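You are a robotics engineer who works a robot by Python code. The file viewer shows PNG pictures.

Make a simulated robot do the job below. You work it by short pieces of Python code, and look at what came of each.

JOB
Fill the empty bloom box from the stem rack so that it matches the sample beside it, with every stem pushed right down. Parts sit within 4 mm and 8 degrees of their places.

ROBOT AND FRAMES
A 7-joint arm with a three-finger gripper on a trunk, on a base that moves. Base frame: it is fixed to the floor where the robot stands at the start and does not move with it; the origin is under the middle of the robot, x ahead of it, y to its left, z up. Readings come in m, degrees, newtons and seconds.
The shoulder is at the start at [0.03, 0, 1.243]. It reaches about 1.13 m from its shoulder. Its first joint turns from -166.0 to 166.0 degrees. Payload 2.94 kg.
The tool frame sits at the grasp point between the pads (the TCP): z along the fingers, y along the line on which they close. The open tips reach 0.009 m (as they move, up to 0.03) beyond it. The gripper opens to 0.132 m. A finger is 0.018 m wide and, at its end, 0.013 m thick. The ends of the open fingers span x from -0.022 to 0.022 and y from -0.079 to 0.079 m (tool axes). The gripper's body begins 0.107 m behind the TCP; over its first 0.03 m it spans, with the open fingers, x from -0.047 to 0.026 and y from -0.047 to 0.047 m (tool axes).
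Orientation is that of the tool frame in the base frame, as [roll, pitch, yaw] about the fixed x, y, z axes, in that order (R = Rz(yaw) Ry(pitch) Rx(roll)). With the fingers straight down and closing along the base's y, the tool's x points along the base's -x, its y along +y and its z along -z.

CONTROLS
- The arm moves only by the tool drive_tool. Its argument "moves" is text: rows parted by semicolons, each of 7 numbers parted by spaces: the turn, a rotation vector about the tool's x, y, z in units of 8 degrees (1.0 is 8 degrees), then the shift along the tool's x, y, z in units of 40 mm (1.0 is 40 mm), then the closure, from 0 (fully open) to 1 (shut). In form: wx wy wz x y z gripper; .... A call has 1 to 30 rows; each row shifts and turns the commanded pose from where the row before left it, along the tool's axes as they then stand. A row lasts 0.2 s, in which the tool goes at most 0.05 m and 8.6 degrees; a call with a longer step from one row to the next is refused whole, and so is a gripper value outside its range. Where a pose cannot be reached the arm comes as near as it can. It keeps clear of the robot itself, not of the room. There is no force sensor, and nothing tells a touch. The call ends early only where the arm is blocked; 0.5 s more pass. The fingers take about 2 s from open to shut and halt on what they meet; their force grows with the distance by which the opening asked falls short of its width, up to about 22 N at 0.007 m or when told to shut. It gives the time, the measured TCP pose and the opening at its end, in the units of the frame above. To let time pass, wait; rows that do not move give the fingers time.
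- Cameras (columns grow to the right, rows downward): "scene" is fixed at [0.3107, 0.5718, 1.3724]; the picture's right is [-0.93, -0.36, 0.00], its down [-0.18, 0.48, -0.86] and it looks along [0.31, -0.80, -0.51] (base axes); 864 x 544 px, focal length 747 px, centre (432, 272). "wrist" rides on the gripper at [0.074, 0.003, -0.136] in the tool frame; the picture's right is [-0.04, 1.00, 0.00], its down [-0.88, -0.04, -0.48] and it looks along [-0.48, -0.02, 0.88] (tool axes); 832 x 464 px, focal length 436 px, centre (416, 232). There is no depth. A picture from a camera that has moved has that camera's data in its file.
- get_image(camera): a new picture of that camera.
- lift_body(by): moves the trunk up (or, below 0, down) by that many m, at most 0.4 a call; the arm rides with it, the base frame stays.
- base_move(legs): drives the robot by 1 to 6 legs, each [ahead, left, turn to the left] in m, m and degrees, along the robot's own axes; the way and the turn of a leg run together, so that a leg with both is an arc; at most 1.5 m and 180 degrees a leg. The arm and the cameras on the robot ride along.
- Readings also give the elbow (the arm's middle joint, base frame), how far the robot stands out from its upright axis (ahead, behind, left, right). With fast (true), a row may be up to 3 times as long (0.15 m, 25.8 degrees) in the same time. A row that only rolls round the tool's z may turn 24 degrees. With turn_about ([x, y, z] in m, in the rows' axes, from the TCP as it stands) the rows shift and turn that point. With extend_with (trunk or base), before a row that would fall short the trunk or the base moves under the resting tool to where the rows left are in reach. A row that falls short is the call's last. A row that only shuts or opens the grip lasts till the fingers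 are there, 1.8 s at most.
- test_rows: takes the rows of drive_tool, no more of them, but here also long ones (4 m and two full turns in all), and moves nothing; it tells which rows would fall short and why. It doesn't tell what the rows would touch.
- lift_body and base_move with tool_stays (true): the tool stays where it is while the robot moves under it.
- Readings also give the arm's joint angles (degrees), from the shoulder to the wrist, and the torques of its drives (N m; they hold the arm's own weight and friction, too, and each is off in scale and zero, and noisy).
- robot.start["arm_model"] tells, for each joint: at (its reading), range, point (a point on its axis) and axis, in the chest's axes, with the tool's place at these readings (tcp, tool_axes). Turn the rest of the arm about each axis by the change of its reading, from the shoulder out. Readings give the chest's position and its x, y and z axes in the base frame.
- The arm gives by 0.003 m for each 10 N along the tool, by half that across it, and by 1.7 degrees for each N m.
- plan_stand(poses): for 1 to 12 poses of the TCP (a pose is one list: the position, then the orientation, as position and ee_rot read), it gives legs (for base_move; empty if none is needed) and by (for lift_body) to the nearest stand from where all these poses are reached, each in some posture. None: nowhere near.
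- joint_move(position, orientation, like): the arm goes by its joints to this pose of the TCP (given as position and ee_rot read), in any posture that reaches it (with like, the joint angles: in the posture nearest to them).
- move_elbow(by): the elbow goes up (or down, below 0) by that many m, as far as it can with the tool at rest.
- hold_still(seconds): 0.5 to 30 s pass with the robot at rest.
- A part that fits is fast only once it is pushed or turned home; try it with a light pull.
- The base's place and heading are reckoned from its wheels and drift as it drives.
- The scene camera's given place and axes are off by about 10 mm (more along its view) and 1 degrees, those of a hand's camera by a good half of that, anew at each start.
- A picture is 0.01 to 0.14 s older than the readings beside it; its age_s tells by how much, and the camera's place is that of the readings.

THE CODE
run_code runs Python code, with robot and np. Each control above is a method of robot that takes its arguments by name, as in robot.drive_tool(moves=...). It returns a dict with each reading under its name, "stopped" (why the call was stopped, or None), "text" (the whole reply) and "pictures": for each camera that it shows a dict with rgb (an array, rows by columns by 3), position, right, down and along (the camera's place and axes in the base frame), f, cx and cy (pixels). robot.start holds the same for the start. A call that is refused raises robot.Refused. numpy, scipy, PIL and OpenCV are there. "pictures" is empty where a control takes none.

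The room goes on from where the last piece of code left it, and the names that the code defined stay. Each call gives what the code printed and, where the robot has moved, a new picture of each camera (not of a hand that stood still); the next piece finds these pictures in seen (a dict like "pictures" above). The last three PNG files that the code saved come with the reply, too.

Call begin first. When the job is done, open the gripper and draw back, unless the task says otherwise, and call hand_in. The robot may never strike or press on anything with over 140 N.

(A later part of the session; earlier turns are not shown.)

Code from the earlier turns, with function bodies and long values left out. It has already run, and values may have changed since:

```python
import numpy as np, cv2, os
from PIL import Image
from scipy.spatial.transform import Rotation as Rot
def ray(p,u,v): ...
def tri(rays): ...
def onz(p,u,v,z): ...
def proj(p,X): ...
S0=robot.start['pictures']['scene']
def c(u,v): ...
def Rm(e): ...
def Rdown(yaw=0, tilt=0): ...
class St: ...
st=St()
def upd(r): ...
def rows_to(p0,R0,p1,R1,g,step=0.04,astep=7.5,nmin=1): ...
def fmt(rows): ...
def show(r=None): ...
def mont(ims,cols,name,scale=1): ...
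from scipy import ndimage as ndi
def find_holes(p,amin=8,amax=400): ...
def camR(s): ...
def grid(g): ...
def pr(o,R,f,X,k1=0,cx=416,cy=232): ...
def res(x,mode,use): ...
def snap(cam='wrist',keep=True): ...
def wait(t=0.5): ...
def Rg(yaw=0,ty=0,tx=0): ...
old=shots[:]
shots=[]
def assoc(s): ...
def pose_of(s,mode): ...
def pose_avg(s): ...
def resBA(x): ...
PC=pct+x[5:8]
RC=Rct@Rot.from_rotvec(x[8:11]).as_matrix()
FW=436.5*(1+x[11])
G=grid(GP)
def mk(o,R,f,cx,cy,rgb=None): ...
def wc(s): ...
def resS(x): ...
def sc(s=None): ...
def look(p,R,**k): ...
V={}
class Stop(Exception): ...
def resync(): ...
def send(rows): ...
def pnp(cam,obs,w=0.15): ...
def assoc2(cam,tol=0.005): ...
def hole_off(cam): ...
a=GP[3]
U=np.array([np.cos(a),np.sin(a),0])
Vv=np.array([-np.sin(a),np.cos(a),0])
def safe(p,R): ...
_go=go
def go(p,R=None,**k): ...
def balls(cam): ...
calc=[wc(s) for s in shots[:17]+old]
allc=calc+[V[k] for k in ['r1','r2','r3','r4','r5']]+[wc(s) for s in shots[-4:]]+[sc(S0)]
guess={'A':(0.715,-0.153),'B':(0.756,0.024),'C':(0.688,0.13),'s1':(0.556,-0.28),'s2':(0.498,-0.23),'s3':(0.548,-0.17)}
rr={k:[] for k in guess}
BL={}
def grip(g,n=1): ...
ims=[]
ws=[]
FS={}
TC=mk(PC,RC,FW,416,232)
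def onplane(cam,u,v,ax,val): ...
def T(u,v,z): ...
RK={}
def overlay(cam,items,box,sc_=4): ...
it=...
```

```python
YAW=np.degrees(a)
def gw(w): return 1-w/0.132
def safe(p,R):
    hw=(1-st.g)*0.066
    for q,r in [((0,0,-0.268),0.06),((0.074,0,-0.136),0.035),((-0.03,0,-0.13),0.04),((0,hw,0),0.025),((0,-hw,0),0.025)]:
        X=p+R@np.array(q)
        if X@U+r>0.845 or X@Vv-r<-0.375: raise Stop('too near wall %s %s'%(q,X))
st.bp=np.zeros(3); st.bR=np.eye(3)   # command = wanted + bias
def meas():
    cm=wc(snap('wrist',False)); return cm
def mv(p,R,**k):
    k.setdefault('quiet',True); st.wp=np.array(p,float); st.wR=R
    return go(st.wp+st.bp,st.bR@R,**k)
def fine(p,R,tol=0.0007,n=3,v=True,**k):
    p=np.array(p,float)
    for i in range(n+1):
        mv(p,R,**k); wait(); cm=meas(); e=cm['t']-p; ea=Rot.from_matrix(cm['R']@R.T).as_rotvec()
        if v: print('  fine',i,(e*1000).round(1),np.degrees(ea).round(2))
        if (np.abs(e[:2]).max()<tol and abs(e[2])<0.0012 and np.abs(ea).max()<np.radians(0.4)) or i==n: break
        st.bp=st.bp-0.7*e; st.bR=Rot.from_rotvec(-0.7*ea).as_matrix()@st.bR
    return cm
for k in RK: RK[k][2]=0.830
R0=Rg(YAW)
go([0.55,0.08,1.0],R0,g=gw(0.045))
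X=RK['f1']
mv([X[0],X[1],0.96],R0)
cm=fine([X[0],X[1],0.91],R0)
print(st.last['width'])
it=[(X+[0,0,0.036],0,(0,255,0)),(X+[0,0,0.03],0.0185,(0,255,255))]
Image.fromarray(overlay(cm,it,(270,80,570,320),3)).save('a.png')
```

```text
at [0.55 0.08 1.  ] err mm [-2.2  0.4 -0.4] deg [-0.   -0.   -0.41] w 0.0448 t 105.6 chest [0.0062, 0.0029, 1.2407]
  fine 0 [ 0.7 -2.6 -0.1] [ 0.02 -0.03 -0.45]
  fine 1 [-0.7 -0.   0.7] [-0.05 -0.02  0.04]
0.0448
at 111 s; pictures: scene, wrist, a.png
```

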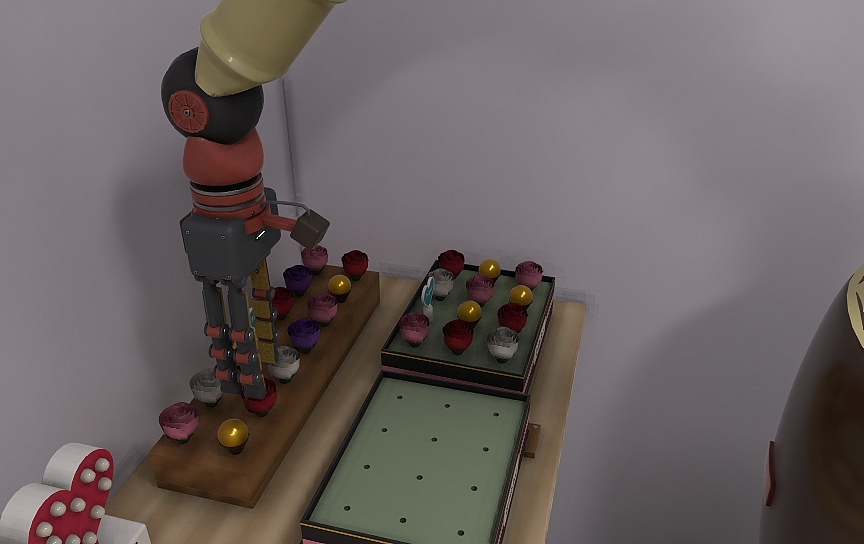

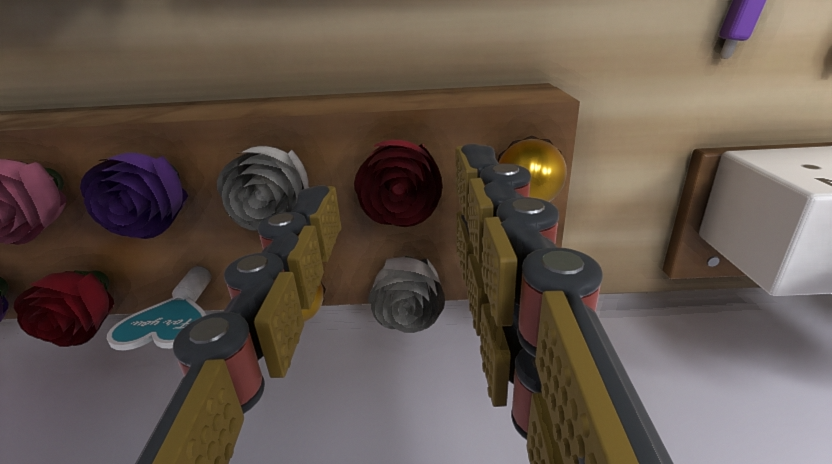

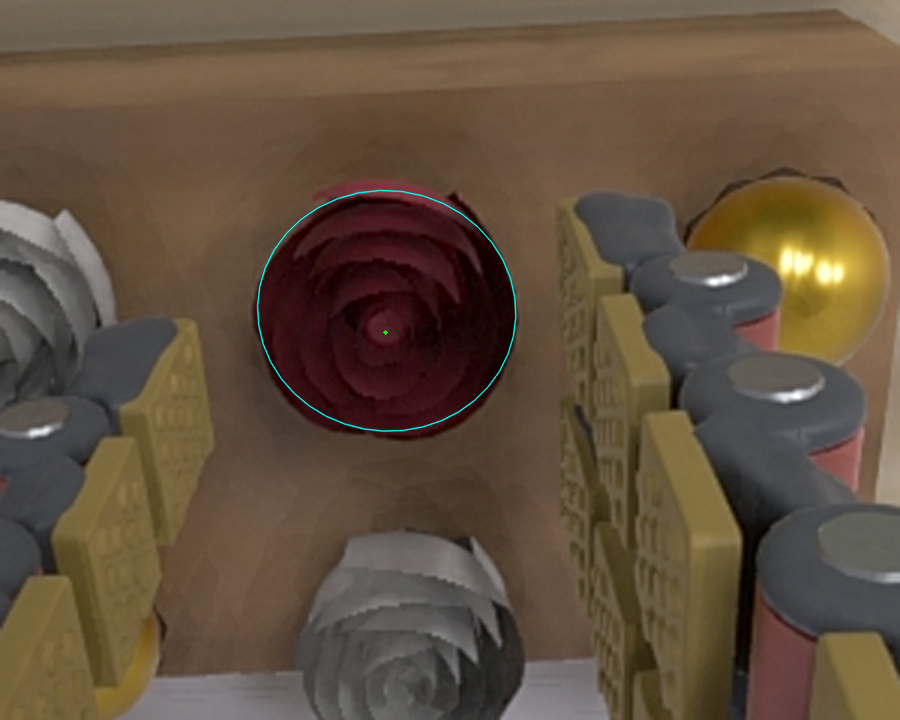

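```python
mv([X[0],X[1],0.89],R0,step=0.01)
cm=fine([X[0],X[1],0.876],R0,step=0.007)
ims=[overlay(cm,it,(270,80,570,320),2)]
for w in [0.037,0.033,0.029,0.026]:
    print(w,grip(gw(w)),st.p,st.last['joint torques']); cm=meas(); ims.append(overlay(cm,it,(270,80,570,320),2))
mont(ims,3,'a.png')
```

```text
fine 0 [-0.2 -0.9  2. ] [-0.05 -0.04  0.03]
  fine 1 [-0.2  0.4 -0. ] [-0.08  0.03  0.08]
0.037 0.037 [0.7061 0.0635 0.8765] [0.51, -35.34, -24.47, -10.77, 0.01, -0.04, -0.12]
0.033 0.0348 [0.7066 0.0624 0.8758] [0.34, -33.73, -23.52, -9.69, 0.2, -0.2, -0.07]
0.029 0.0348 [0.7064 0.0624 0.8758] [-1.1, -33.08, -22.88, -9.6, 0.56, 0.05, -0.08]
0.026 0.0348 [0.7064 0.0626 0.8758] [-1.34, -33.22, -22.82, -10.14, 0.47, -0.07, -0.11]
at 120 s; pictures: scene, wrist, a.png
```

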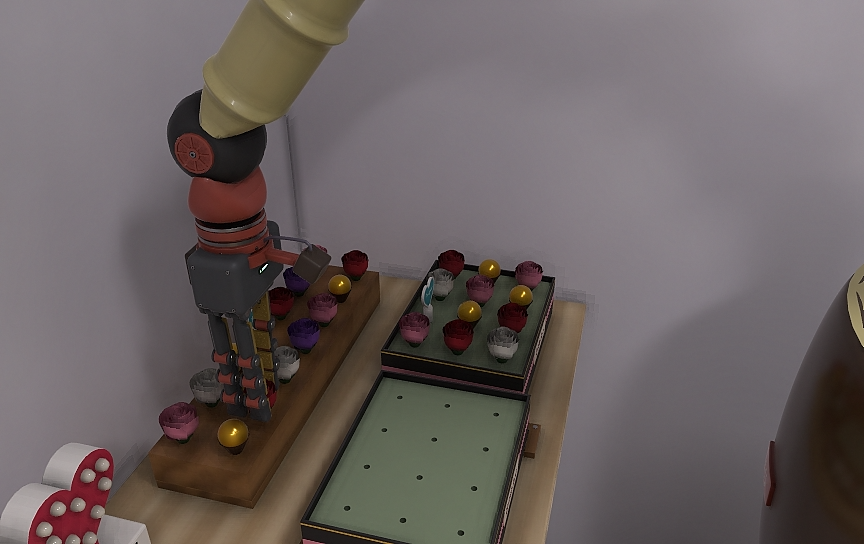

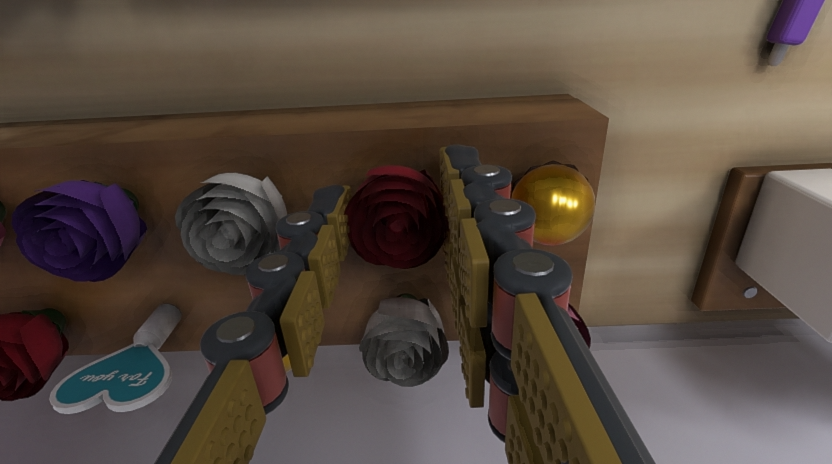

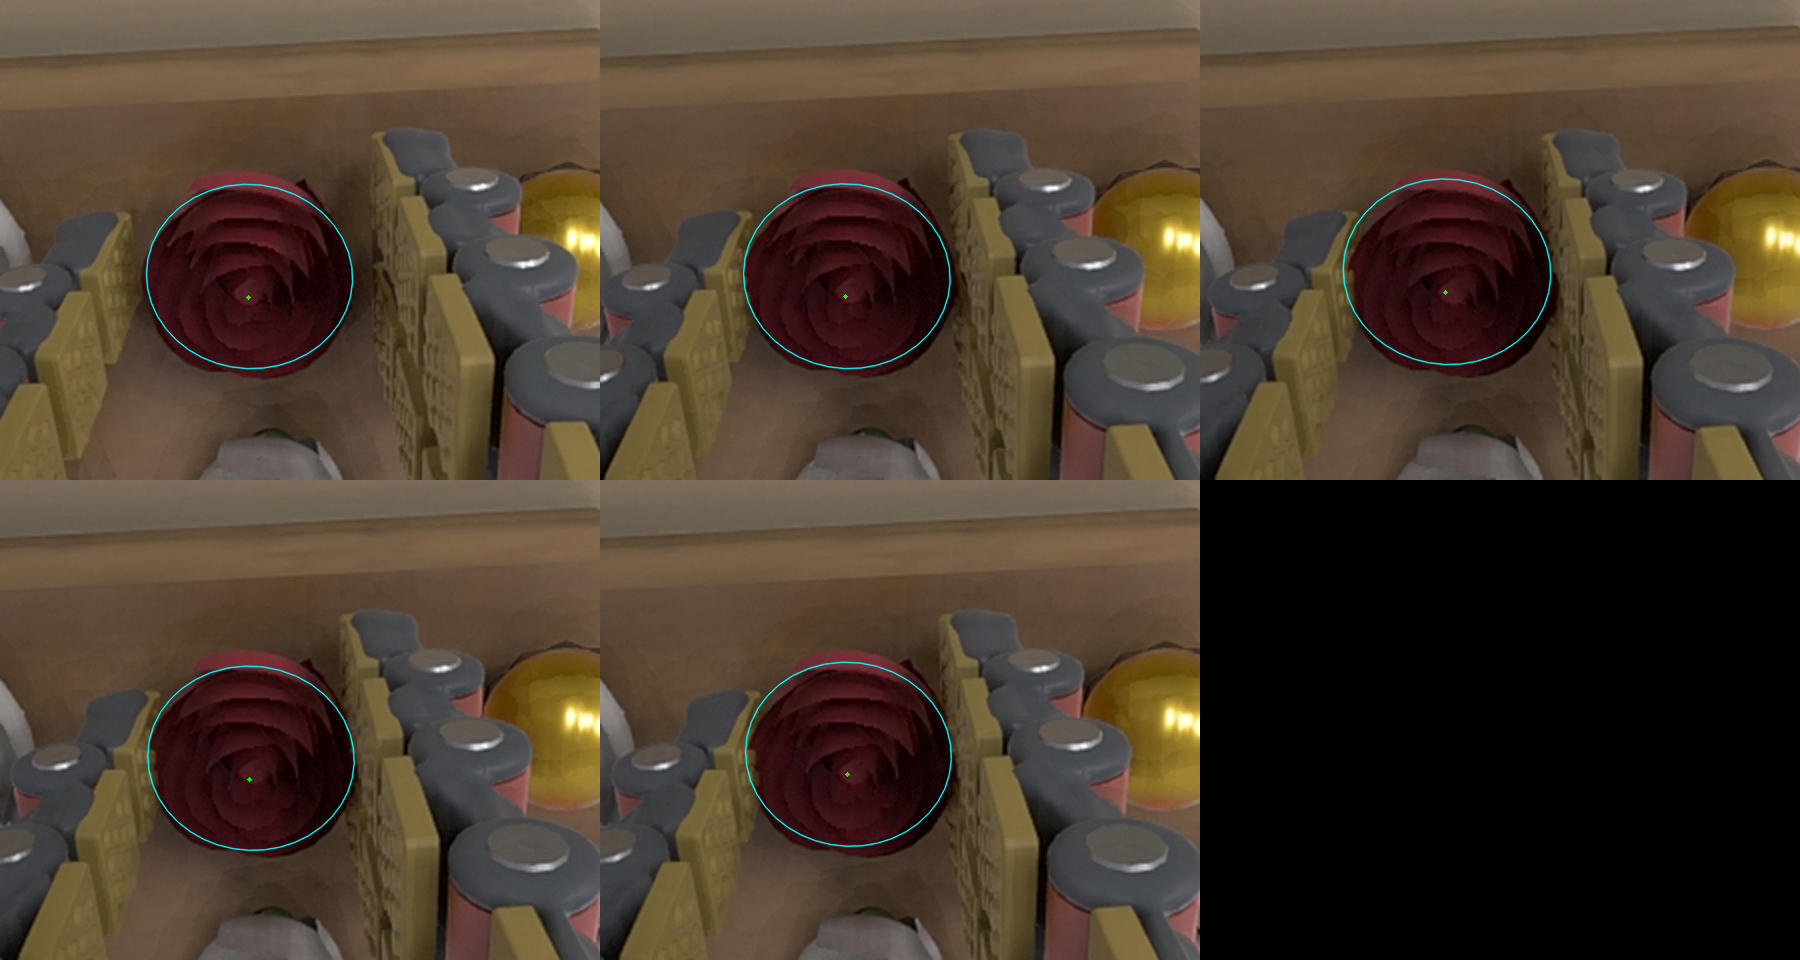

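```python
def scrop(X,half=45,sc_=6,items=[]):
    s=sc(snap('scene',False)); uv=proj(s,X).astype(int)
    x0=int(np.clip(uv[0]-half,0,864-2*half));y0=int(np.clip(uv[1]-half,0,544-2*half))
    return overlay(s,items,(x0,y0,x0+2*half,y0+2*half),sc_)
ims=[]
for z in [0.886,0.90,0.92,0.94]:
    mv([X[0],X[1],z],R0,step=0.004); wait(); cm=meas(); print(z,cm['t'],st.last['width'],st.last['joint torques'])
    ims.append(scrop(X+[0,0,0.03],items=[(X,0,(0,255,0))]))
ims.append(overlay(cm,[],(270,80,570,320),2))
mont(ims,3,'a.png')
```

```text
0.886 [0.7051 0.0618 0.885 ] 0.0348 [-1.33, -35.82, -24.87, -10.86, 0.64, -0.07, -0.18]
0.9 [0.7056 0.0623 0.8992] 0.0348 [-0.96, -35.28, -25.56, -11.83, 0.67, -0.21, -0.11]
0.92 [0.7043 0.062  0.9198] 0.0348 [0.74, -34.99, -25.05, -10.85, 0.1, -0.14, -0.11]
0.94 [0.7062 0.0615 0.9397] 0.0348 [0.63, -34.48, -24.56, -11.65, 0.08, -0.03, 0.02]
at 127 s; pictures: scene, wrist, a.png
```

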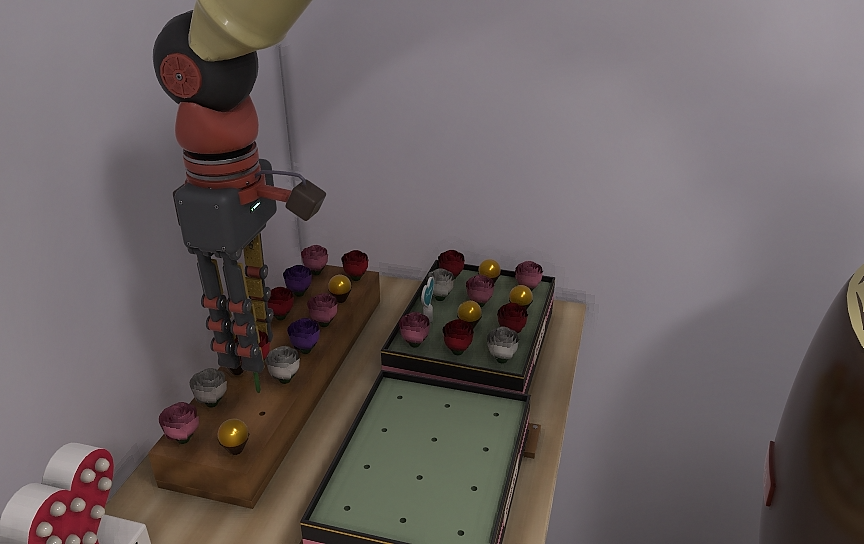

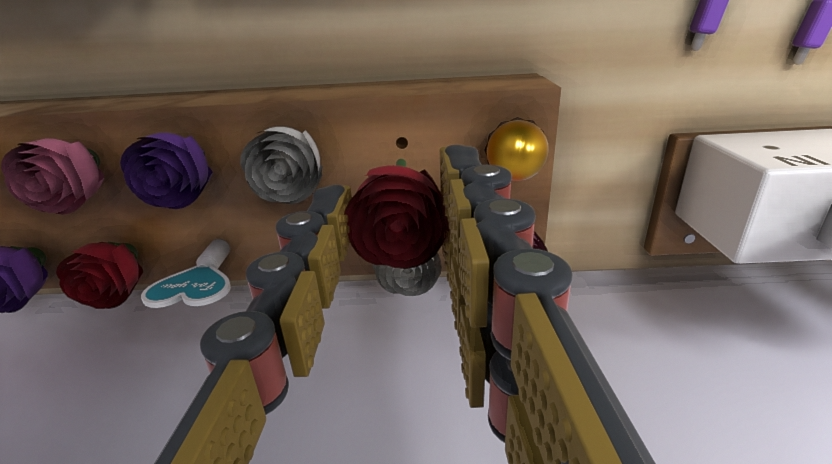

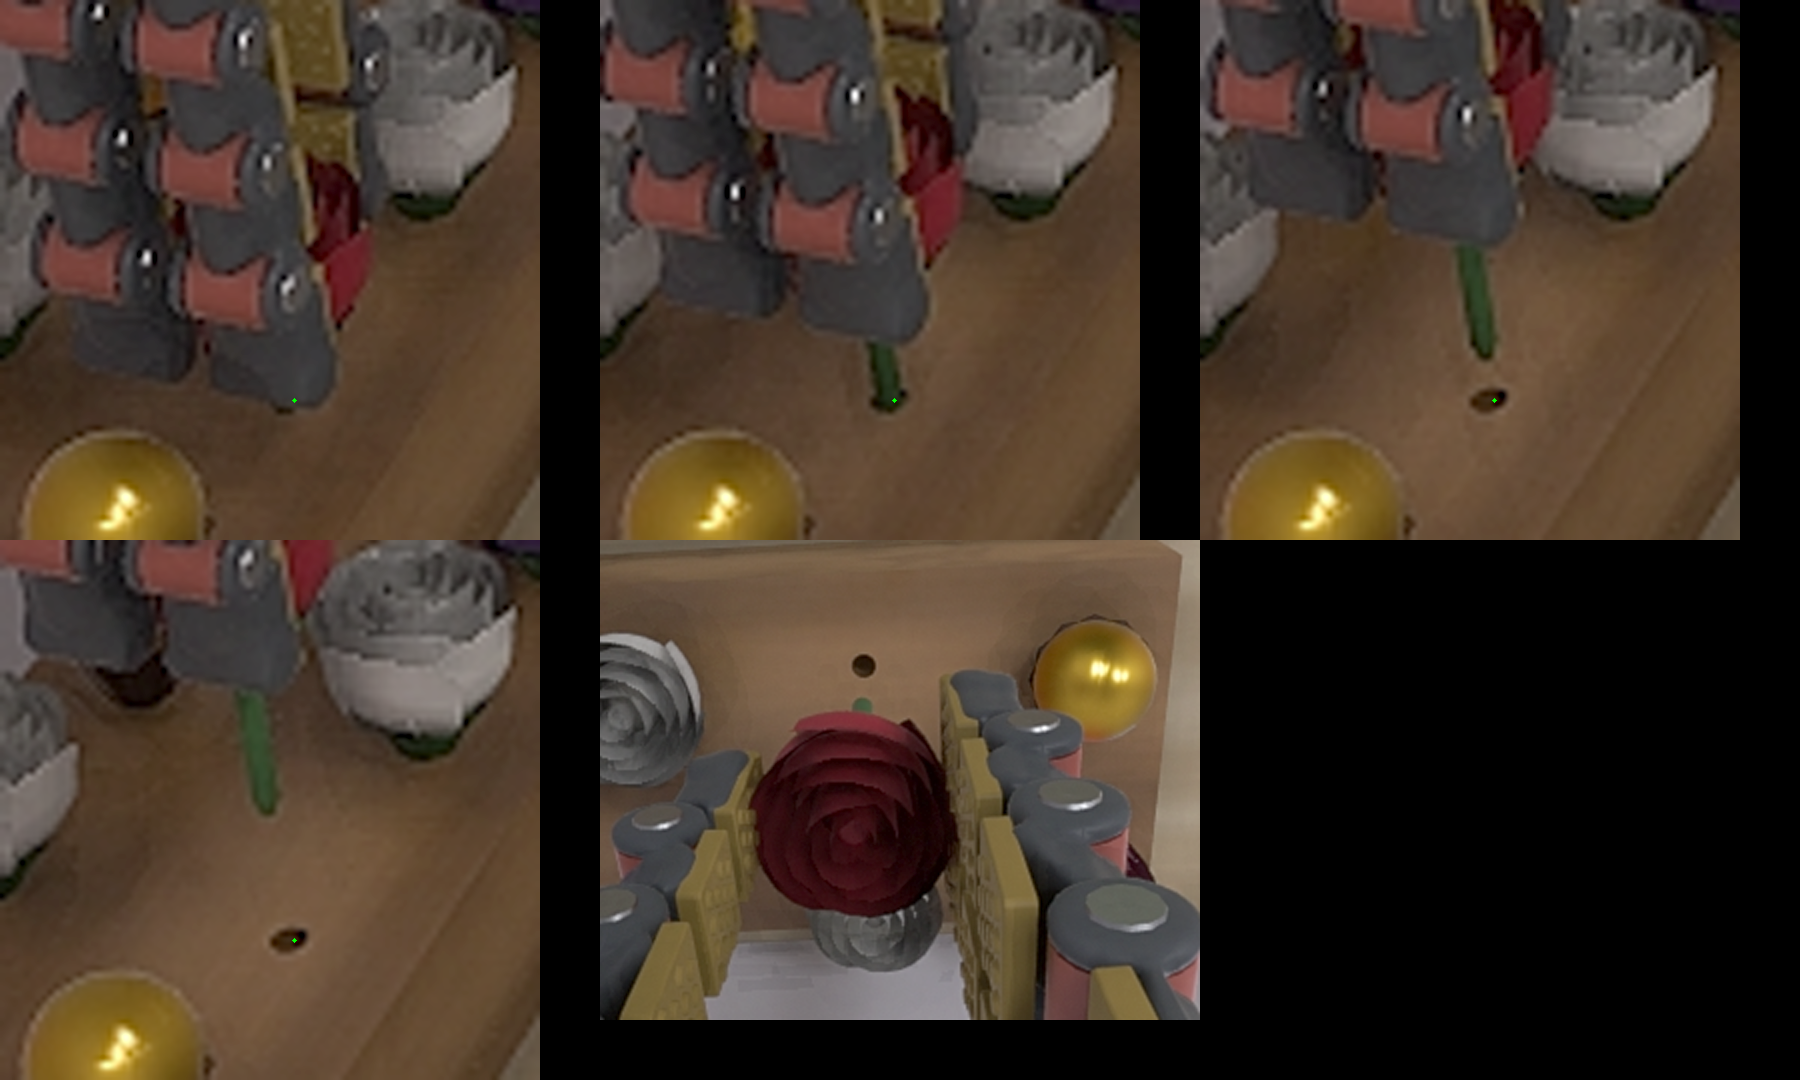

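```python
mv([X[0],X[1],0.97],R0,step=0.02)
H=G[0]
mv([H[0],H[1],0.97],R0,step=0.03)
mv([H[0],H[1],0.93],R0,step=0.02)
cm=fine([H[0],H[1],0.917],R0,step=0.01)
def wcrop(cm,X,half=30,sc_=9,items=[]):
    uv=proj(cm,X).astype(int);x0,y0=uv-half
    return overlay(cm,items,(x0,y0,x0+2*half,y0+2*half),sc_)
ax=[(H+[0,0,z],0,(255,0,0)) for z in [0,0.005,0.01,0.015,0.02,0.025,0.03]]
mont([scrop(H+[0,0,0.01],30,9,ax),wcrop(cm,H+[0,0,0.005],30,9,ax)],2,'a.png')
print(hole_off(cm))
```

```text
fine 0 [-1.7  1.3 -0.4] [-0.16 -0.07  0.02]
  fine 1 [-1.6  1.1 -0.1] [-0.17 -0.09 -0.01]
  fine 2 [ 1.  -0.2  0.4] [ 0.2   0.17 -0.02]
  fine 3 [ 0.1 -0.3 -0.8] [-0.02 -0.03 -0.04]
[[-0.9491  0.0573  0.    ]
 [-0.8891  0.0405  0.    ]
 [-0.9062  0.0129  0.    ]
 [-0.8877  0.0405  0.    ]
 [-0.9477 -0.043   0.    ]
 [-0.8553 -0.0276  0.    ]
 [-0.8956 -0.2056  0.    ]
 [-0.8101 -0.1273  0.    ]]
at 135 s; pictures: scene, wrist, a.png
```

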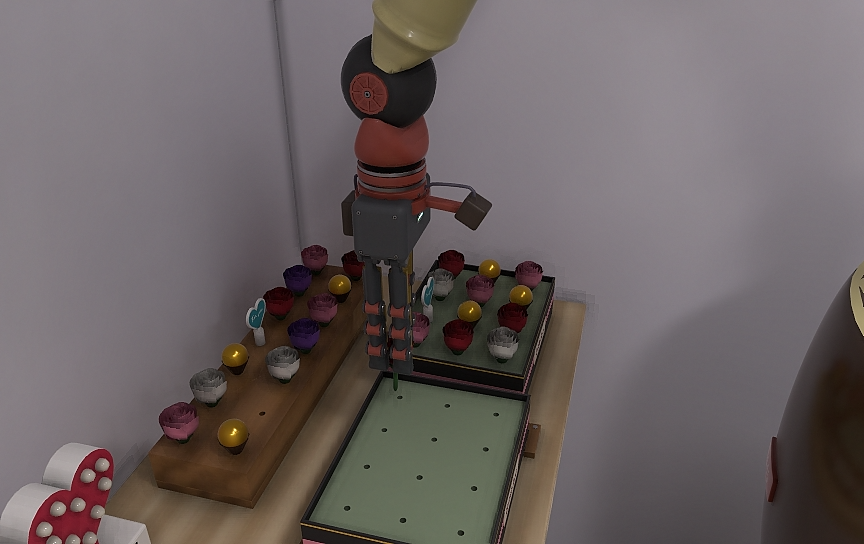

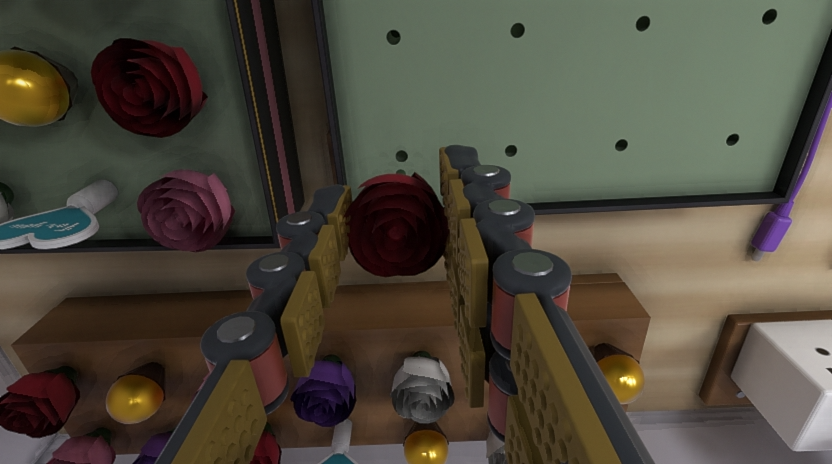

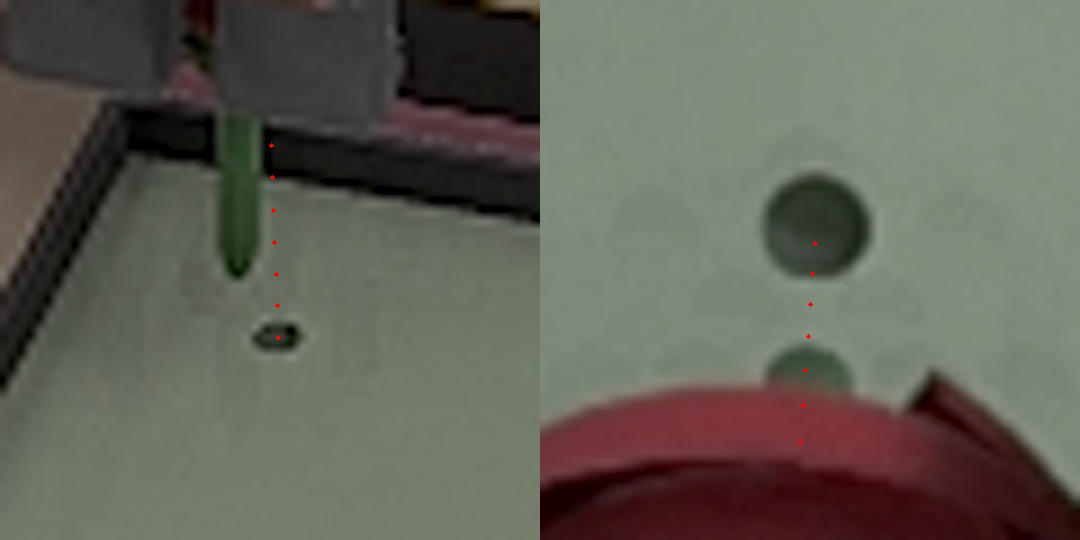

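```python
a0=ims[-1]; a1=overlay(cm,[],(270,80,570,320),2)
wait(4); cm=meas(); a2=overlay(cm,[],(270,80,570,320),2)
print(st.last['width'])
mont([a0,a1,a2,scrop(H+[0,0,0.01],30,8,ax)],2,'a.png',1.3)
print(sorted(os.listdir('pics'))[-10:])
```

```text
0.0345
['219_scene.json', '219_scene.png', '220_scene.json', '220_scene.png', '220_wrist.json', '220_wrist.png', '222_wrist.json', '222_wrist.png', '223_scene.json', '223_scene.png']
at 139 s; pictures: scene, wrist, a.png
```

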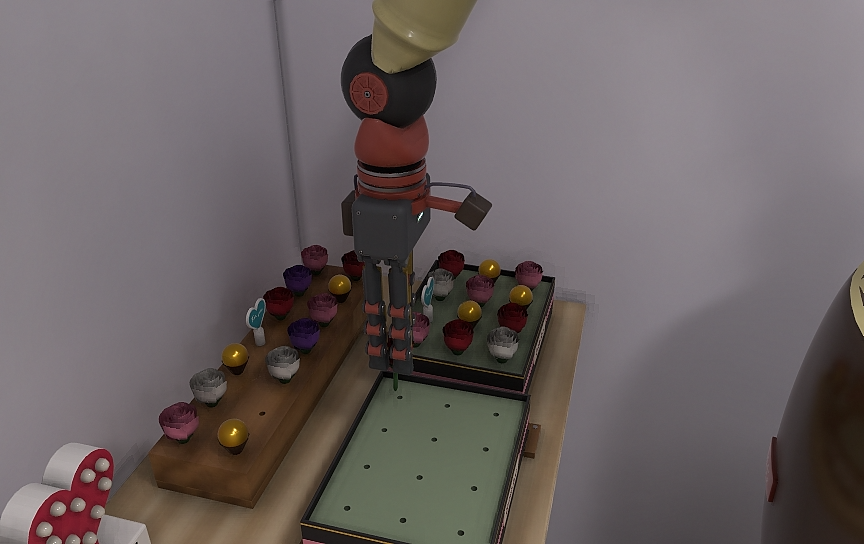

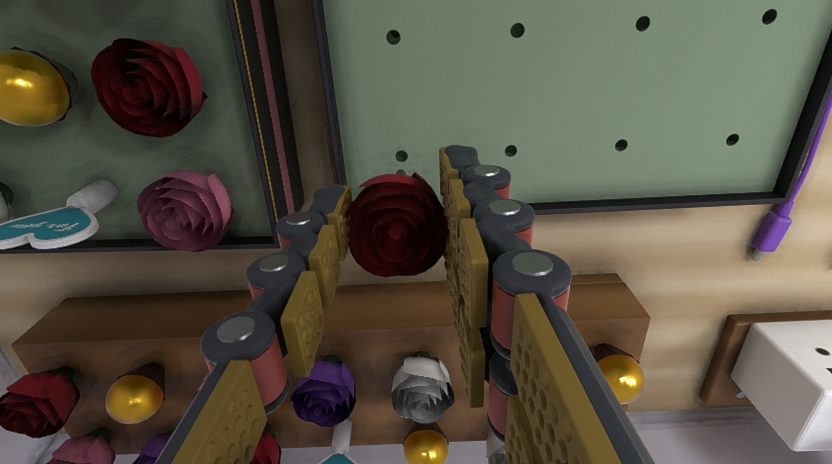

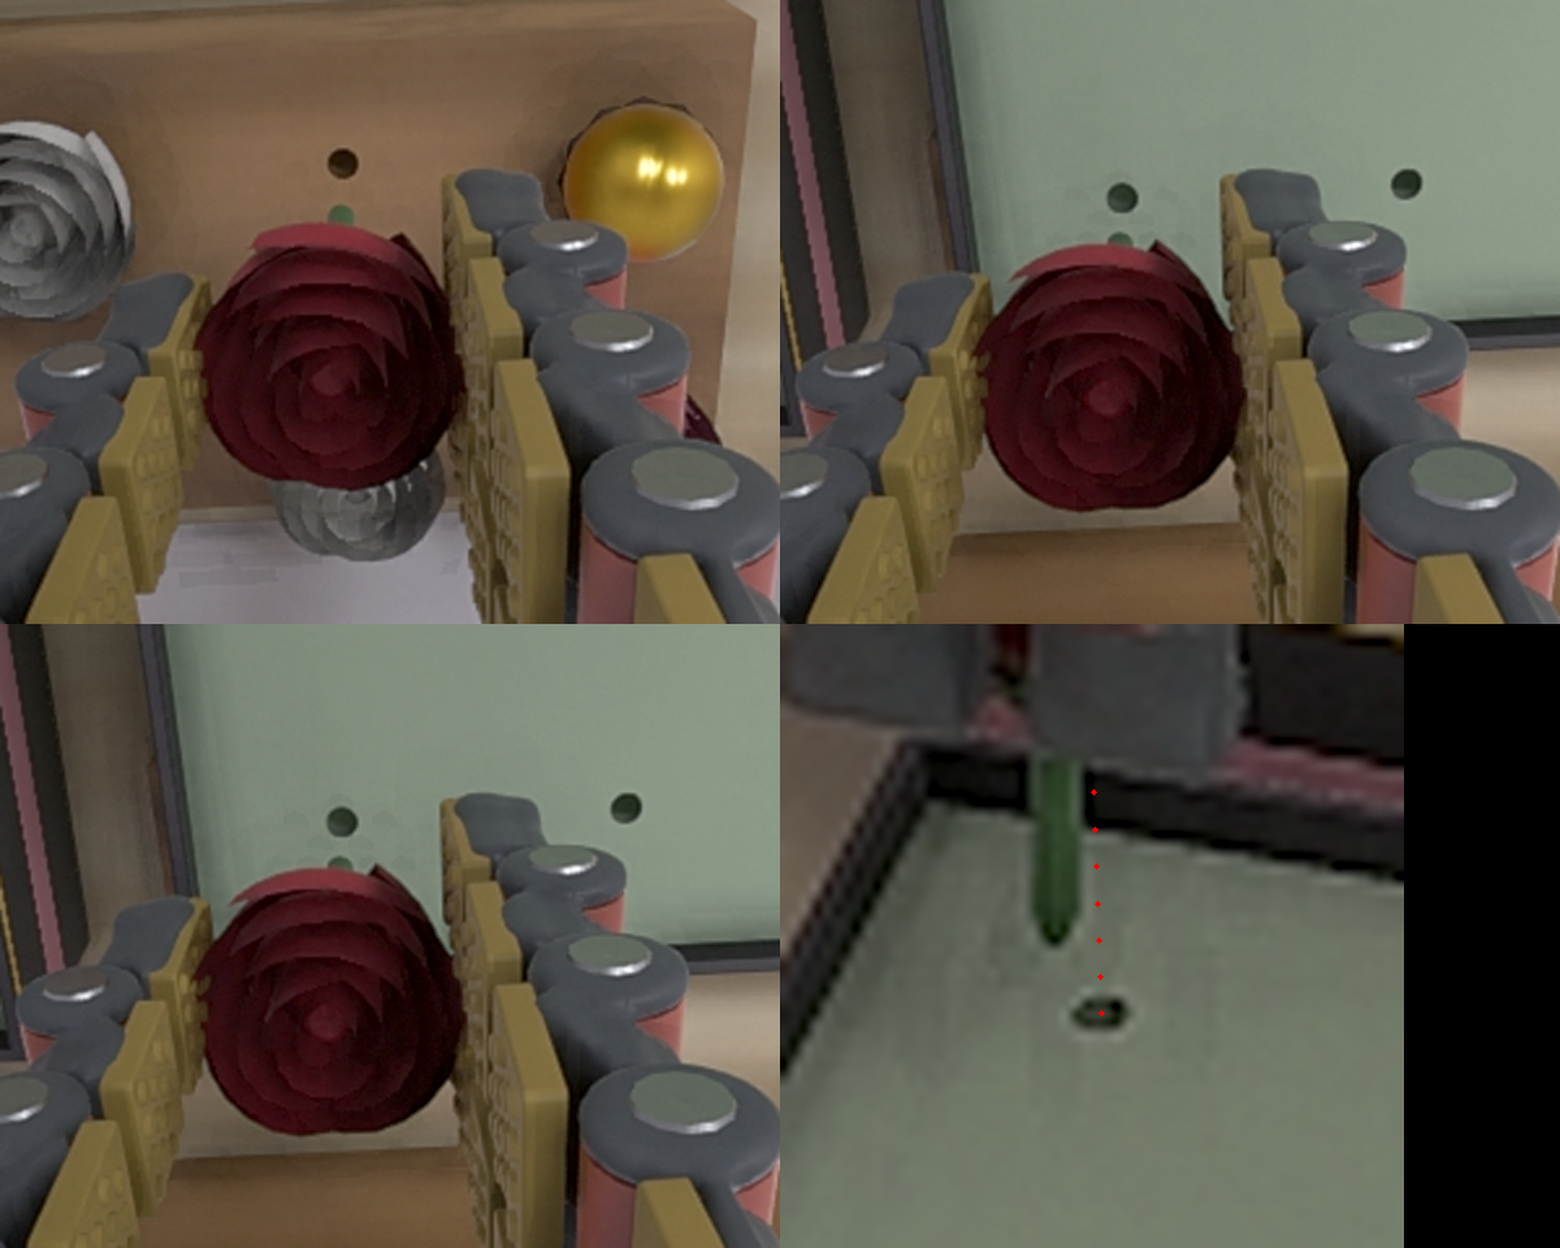

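```python
fs_=sorted([f for f in os.listdir('pics') if f.endswith('wrist.png')],key=lambda s:int(s.split('_')[0]))[-14:]
print(fs_)
ims=[]
for f_ in fs_:
    im=np.array(Image.open('pics/'+f_).convert('RGB'))
    cr=overlay(dict(rgb=im),[],(335,140,465,290),3)
    for y in range(0,450,60): cv2.line(cr,(0,y),(390,y),(0,255,255),1)
    cv2.putText(cr,f_,(5,20),0,0.6,(255,255,255),1); ims.append(cr)
mont(ims,5,'a.png')
```

```text
['185_wrist.png', '186_wrist.png', '189_wrist.png', '193_wrist.png', '197_wrist.png', '201_wrist.png', '203_wrist.png', '209_wrist.png', '212_wrist.png', '215_wrist.png', '218_wrist.png', '220_wrist.png', '222_wrist.png', '224_wrist.png']
at 139 s; pictures: a.png
```

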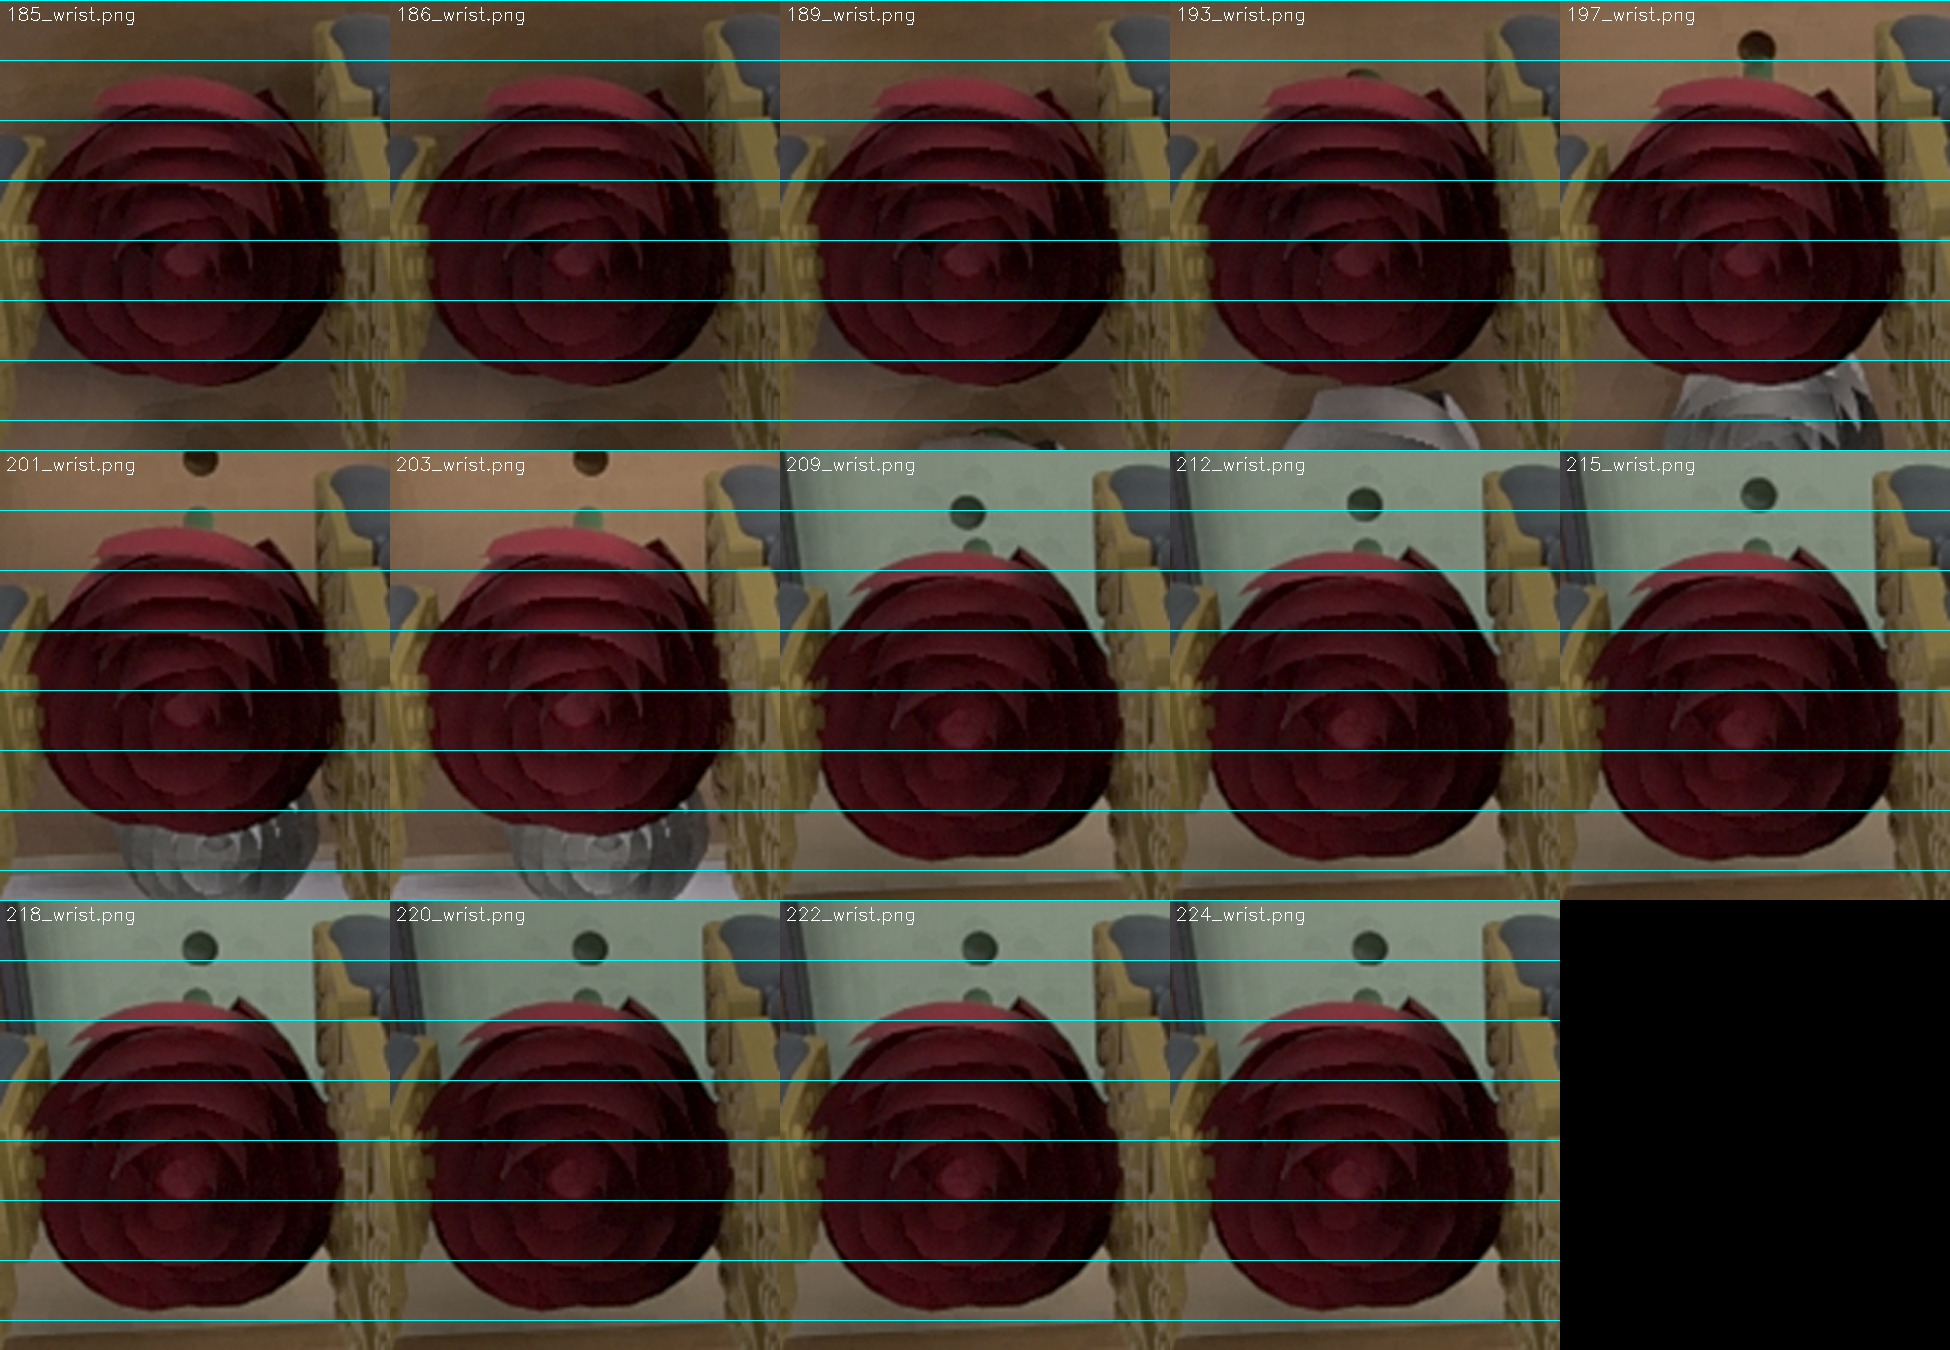

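```python
from scipy.ndimage import map_coordinates as mapc
def rect(cam,H,lat,zs,ls):
    P=H[None,None]+zs[:,None,None]*np.array([0,0,1.])+ls[None,:,None]*lat
    r=P-cam['position'];z=r@cam['along'];u=cam['cx']+cam['f']*(r@cam['right'])/z-0.5;v=cam['cy']+cam['f']*(r@cam['down'])/z-0.5
    return np.stack([mapc(cam['rgb'][...,c].astype(float),[v,u],order=3,mode='nearest') for c in range(3)],-1)
def latdir(cam,H):
    d=H-cam['position'];l=np.array([-d[1],d[0],0]);l/=np.linalg.norm(l);return l
def rectview(cam,H,z0=-0.008,z1=0.045,hl=0.015,px=0.0001):
    l=latdir(cam,H);zs=np.arange(z1,z0,-px);ls=np.arange(hl,-hl,-px)
    im=np.clip(rect(cam,H,l,zs,ls),0,255);im=(255*(im/255)**0.75).astype(np.uint8).copy()
    cx=int(hl/px)
    for z in np.arange(0,z1,0.005):
        y=int((z1-z)/px)
        for k in range(-10,11,2): cv2.circle(im,(cx-int(k*0.001/px),y),2 if k==0 else 1,(255,0,0) if k==0 else (255,255,0),-1)
    return im
REF=S0['rgb']
def scene_stem(H,zr=(0.013,0.022),ref=None):
    s=sc(snap('scene',False));l=latdir(s,H);zs=np.linspace(*zr,10);ls=np.arange(-0.011,0.011,0.0002)
    A=rect(s,H,l,zs,ls);B=rect(dict(s,rgb=REF if ref is None else ref),H,l,zs,ls)
    A=A*np.median(B,axis=(0,1))/np.median(A,axis=(0,1))
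    D=np.linalg.norm(A-B,axis=2);cs=[]
    for d in D:
        k=np.convolve(d,np.ones(21),'same').argmax();w=np.clip(d-0.35*d[max(k-10,0):k+11].max(),0,None);w=np.minimum(w,0.5*w.max());w[np.abs(np.arange(len(d))-k)>20]=0
        cs.append((w*ls).sum()/w.sum())
    cs=np.array(cs);return s,l,np.median(cs),cs
def fixcam(cm):
    ob=assoc2(cm,0.004)
    if len(ob)==0: return cm,None
    d=np.median([onz(cm,o[1],o[2],G[0,2])-G[o[0]] for o in ob],axis=0)
    return dict(cm,position=cm['position']-d,t=cm['t']-d),d
def inspect(H,zr=(0.013,0.022),name='a.png'):
    cm,d=fixcam(meas());s,l,o,cs=scene_stem(H,zr)
    print('tcp-H (vision-fixed)',((cm['t']-H)*1000).round(1),'scene lat',l.round(2),round(o*1000,2),(cs*1000).round(1),'w',st.last['width'])
    mont([rectview(s,H),rectview(cm,H),overlay(cm,[],(310,110,490,287),3)],3,name)
    return cm,s,l,o
cm,s,l,o=inspect(H)
```

```text
tcp-H (vision-fixed) [ 1.  -0.3 85. ] scene lat [0.91 0.41 0.  ] 4.38 [4.5 4.5 4.5 4.4 4.4 4.4 4.3 4.2 4.1 4.2] w 0.0345
at 139 s; pictures: a.png
```

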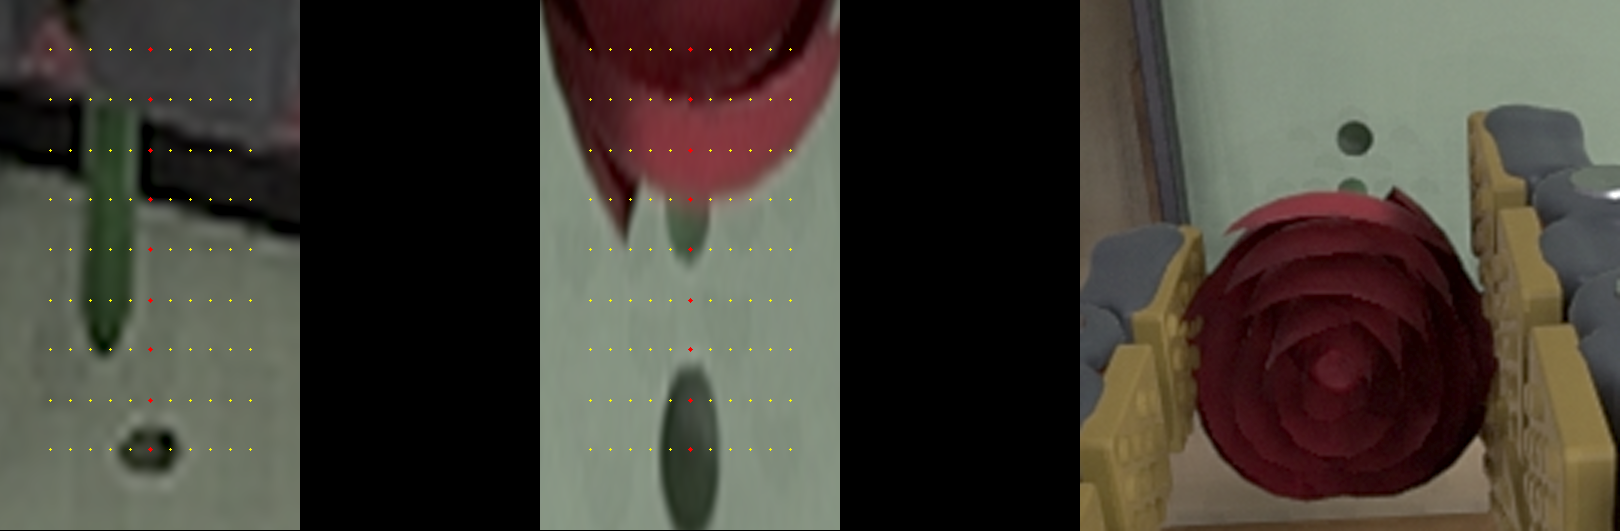

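```python
def stem_model(cm,H,os_,ow,bud,ztip,zbud):
    ls=latdir(sc(),H);lw=latdir(cm,H)
    d=np.linalg.solve(np.array([ls[:2],lw[:2]]),[os_,ow])
    P=H+np.r_[d,0];P[2]=cm['t'][2]-ztip
    tip=cm['R'].T@(P-cm['t']);top=onplane(TC,*bud,2,zbud)
    axv=(tip-top)/np.linalg.norm(tip-top)
    print('d',d*1000,'tip',tip*1000,'top',top*1000,'tilt',np.degrees(axv[:2]))
    return tip,axv
def align(tip,axv,H,h,Rb=None):
    Rb=R0 if Rb is None else Rb
    w=Rb@axv;r=np.cross(w,[0,0,-1]);R=Rot.from_rotvec(r).as_matrix()@Rb
    return H+[0,0,h]-R@tip,R
tip,axv=stem_model(cm,H,0.0046,0.0002,(395,233.3),0.078,0.0115)
p,R=align(tip,axv,H,0.004)
fine(p,R,step=0.01)
cm,s,l,o=inspect(H,(0.009,0.02))
```

```text
d [ 5.0525 -0.0094] tip [-4.0567 -0.0897 78.0016] top [-2.8388 -0.4221 11.5   ] tilt [-1.0491  0.2863]
  fine 0 [-0.4 -1.  -1.8] [ 0.11 -0.24 -0.09]
  fine 1 [-0.9 -0.8 -0.7] [ 0.12 -0.25 -0.04]
  fine 2 [0.5 0.9 0.8] [-0.11  0.21 -0.04]
  fine 3 [ 1.4 -0.   0.5] [-0.17  0.22  0.  ]
tcp-H (vision-fixed) [-1.  -0.  82.5] scene lat [0.91 0.41 0.  ] 0.99 [1.2 1.  1.1 1.  1.  1.  1.  1.  1.  1. ] w 0.0345
at 143 s; pictures: scene, wrist, a.png
```

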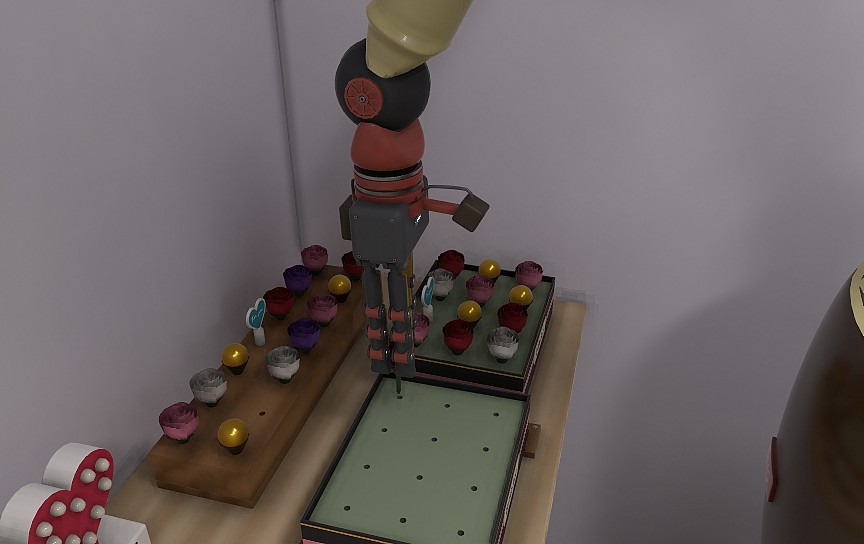

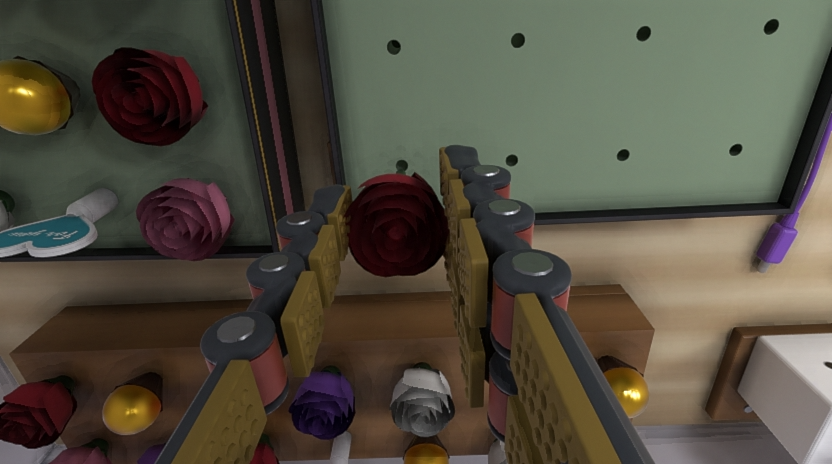

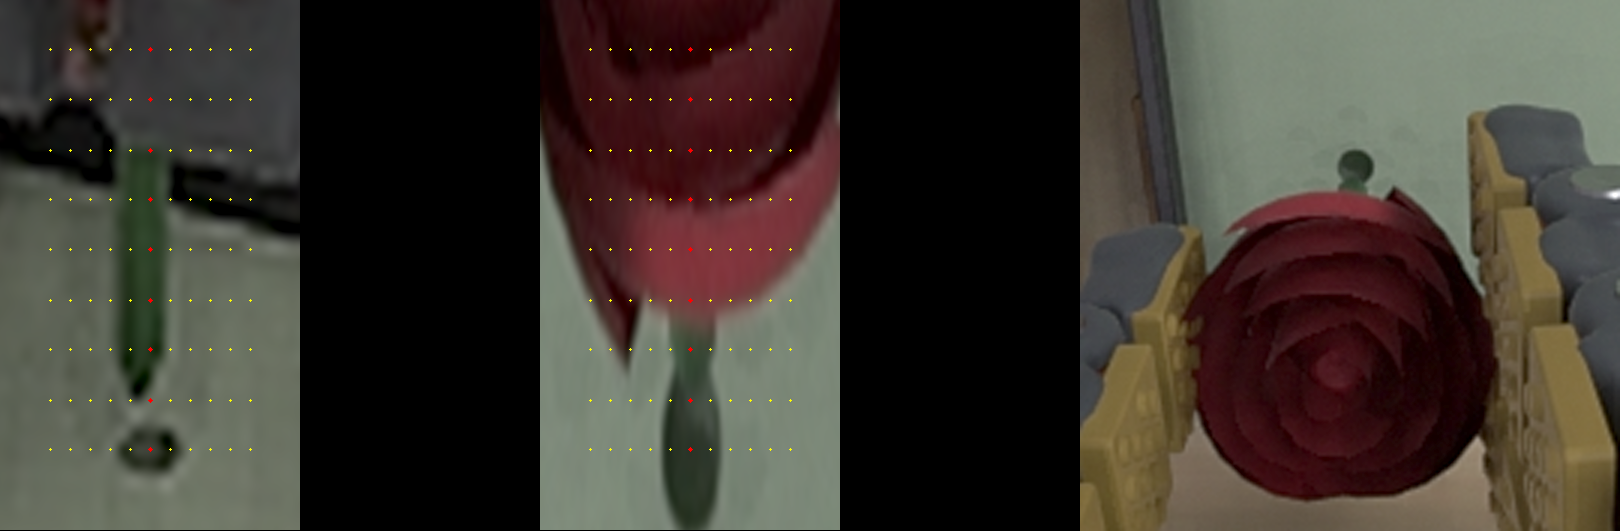

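```python
st.bp=st.bp-0.0006*U
ims=[]
for h in [-0.004,-0.012,-0.022]:
    p,R=align(tip,axv,H,h); mv(p,R,step=0.003); wait(); cm,d=fixcam(meas())
    print(h,((cm['t']-p)*1000).round(1),st.last['width'],st.last['joint torques'])
    ims+= [rectview(sc(snap('scene',False)),H),overlay(cm,[],(340,110,460,287),3)]
mont(ims,6,'a.png')
```

```text
-0.004 [ 0.9 -0.2  0.2] 0.0345 [0.19, -28.77, -21.92, -8.45, 0.08, 0.04, -0.09]
-0.012 [-0.1 -0.5  0.8] 0.0345 [0.86, -28.64, -21.39, -8.32, 0.09, -0.06, -0.07]
-0.022 [ 1.  -0.8  1.1] 0.0345 [0.65, -28.94, -21.8, -8.56, 0.0, -0.18, -0.13]
at 148 s; pictures: scene, wrist
```

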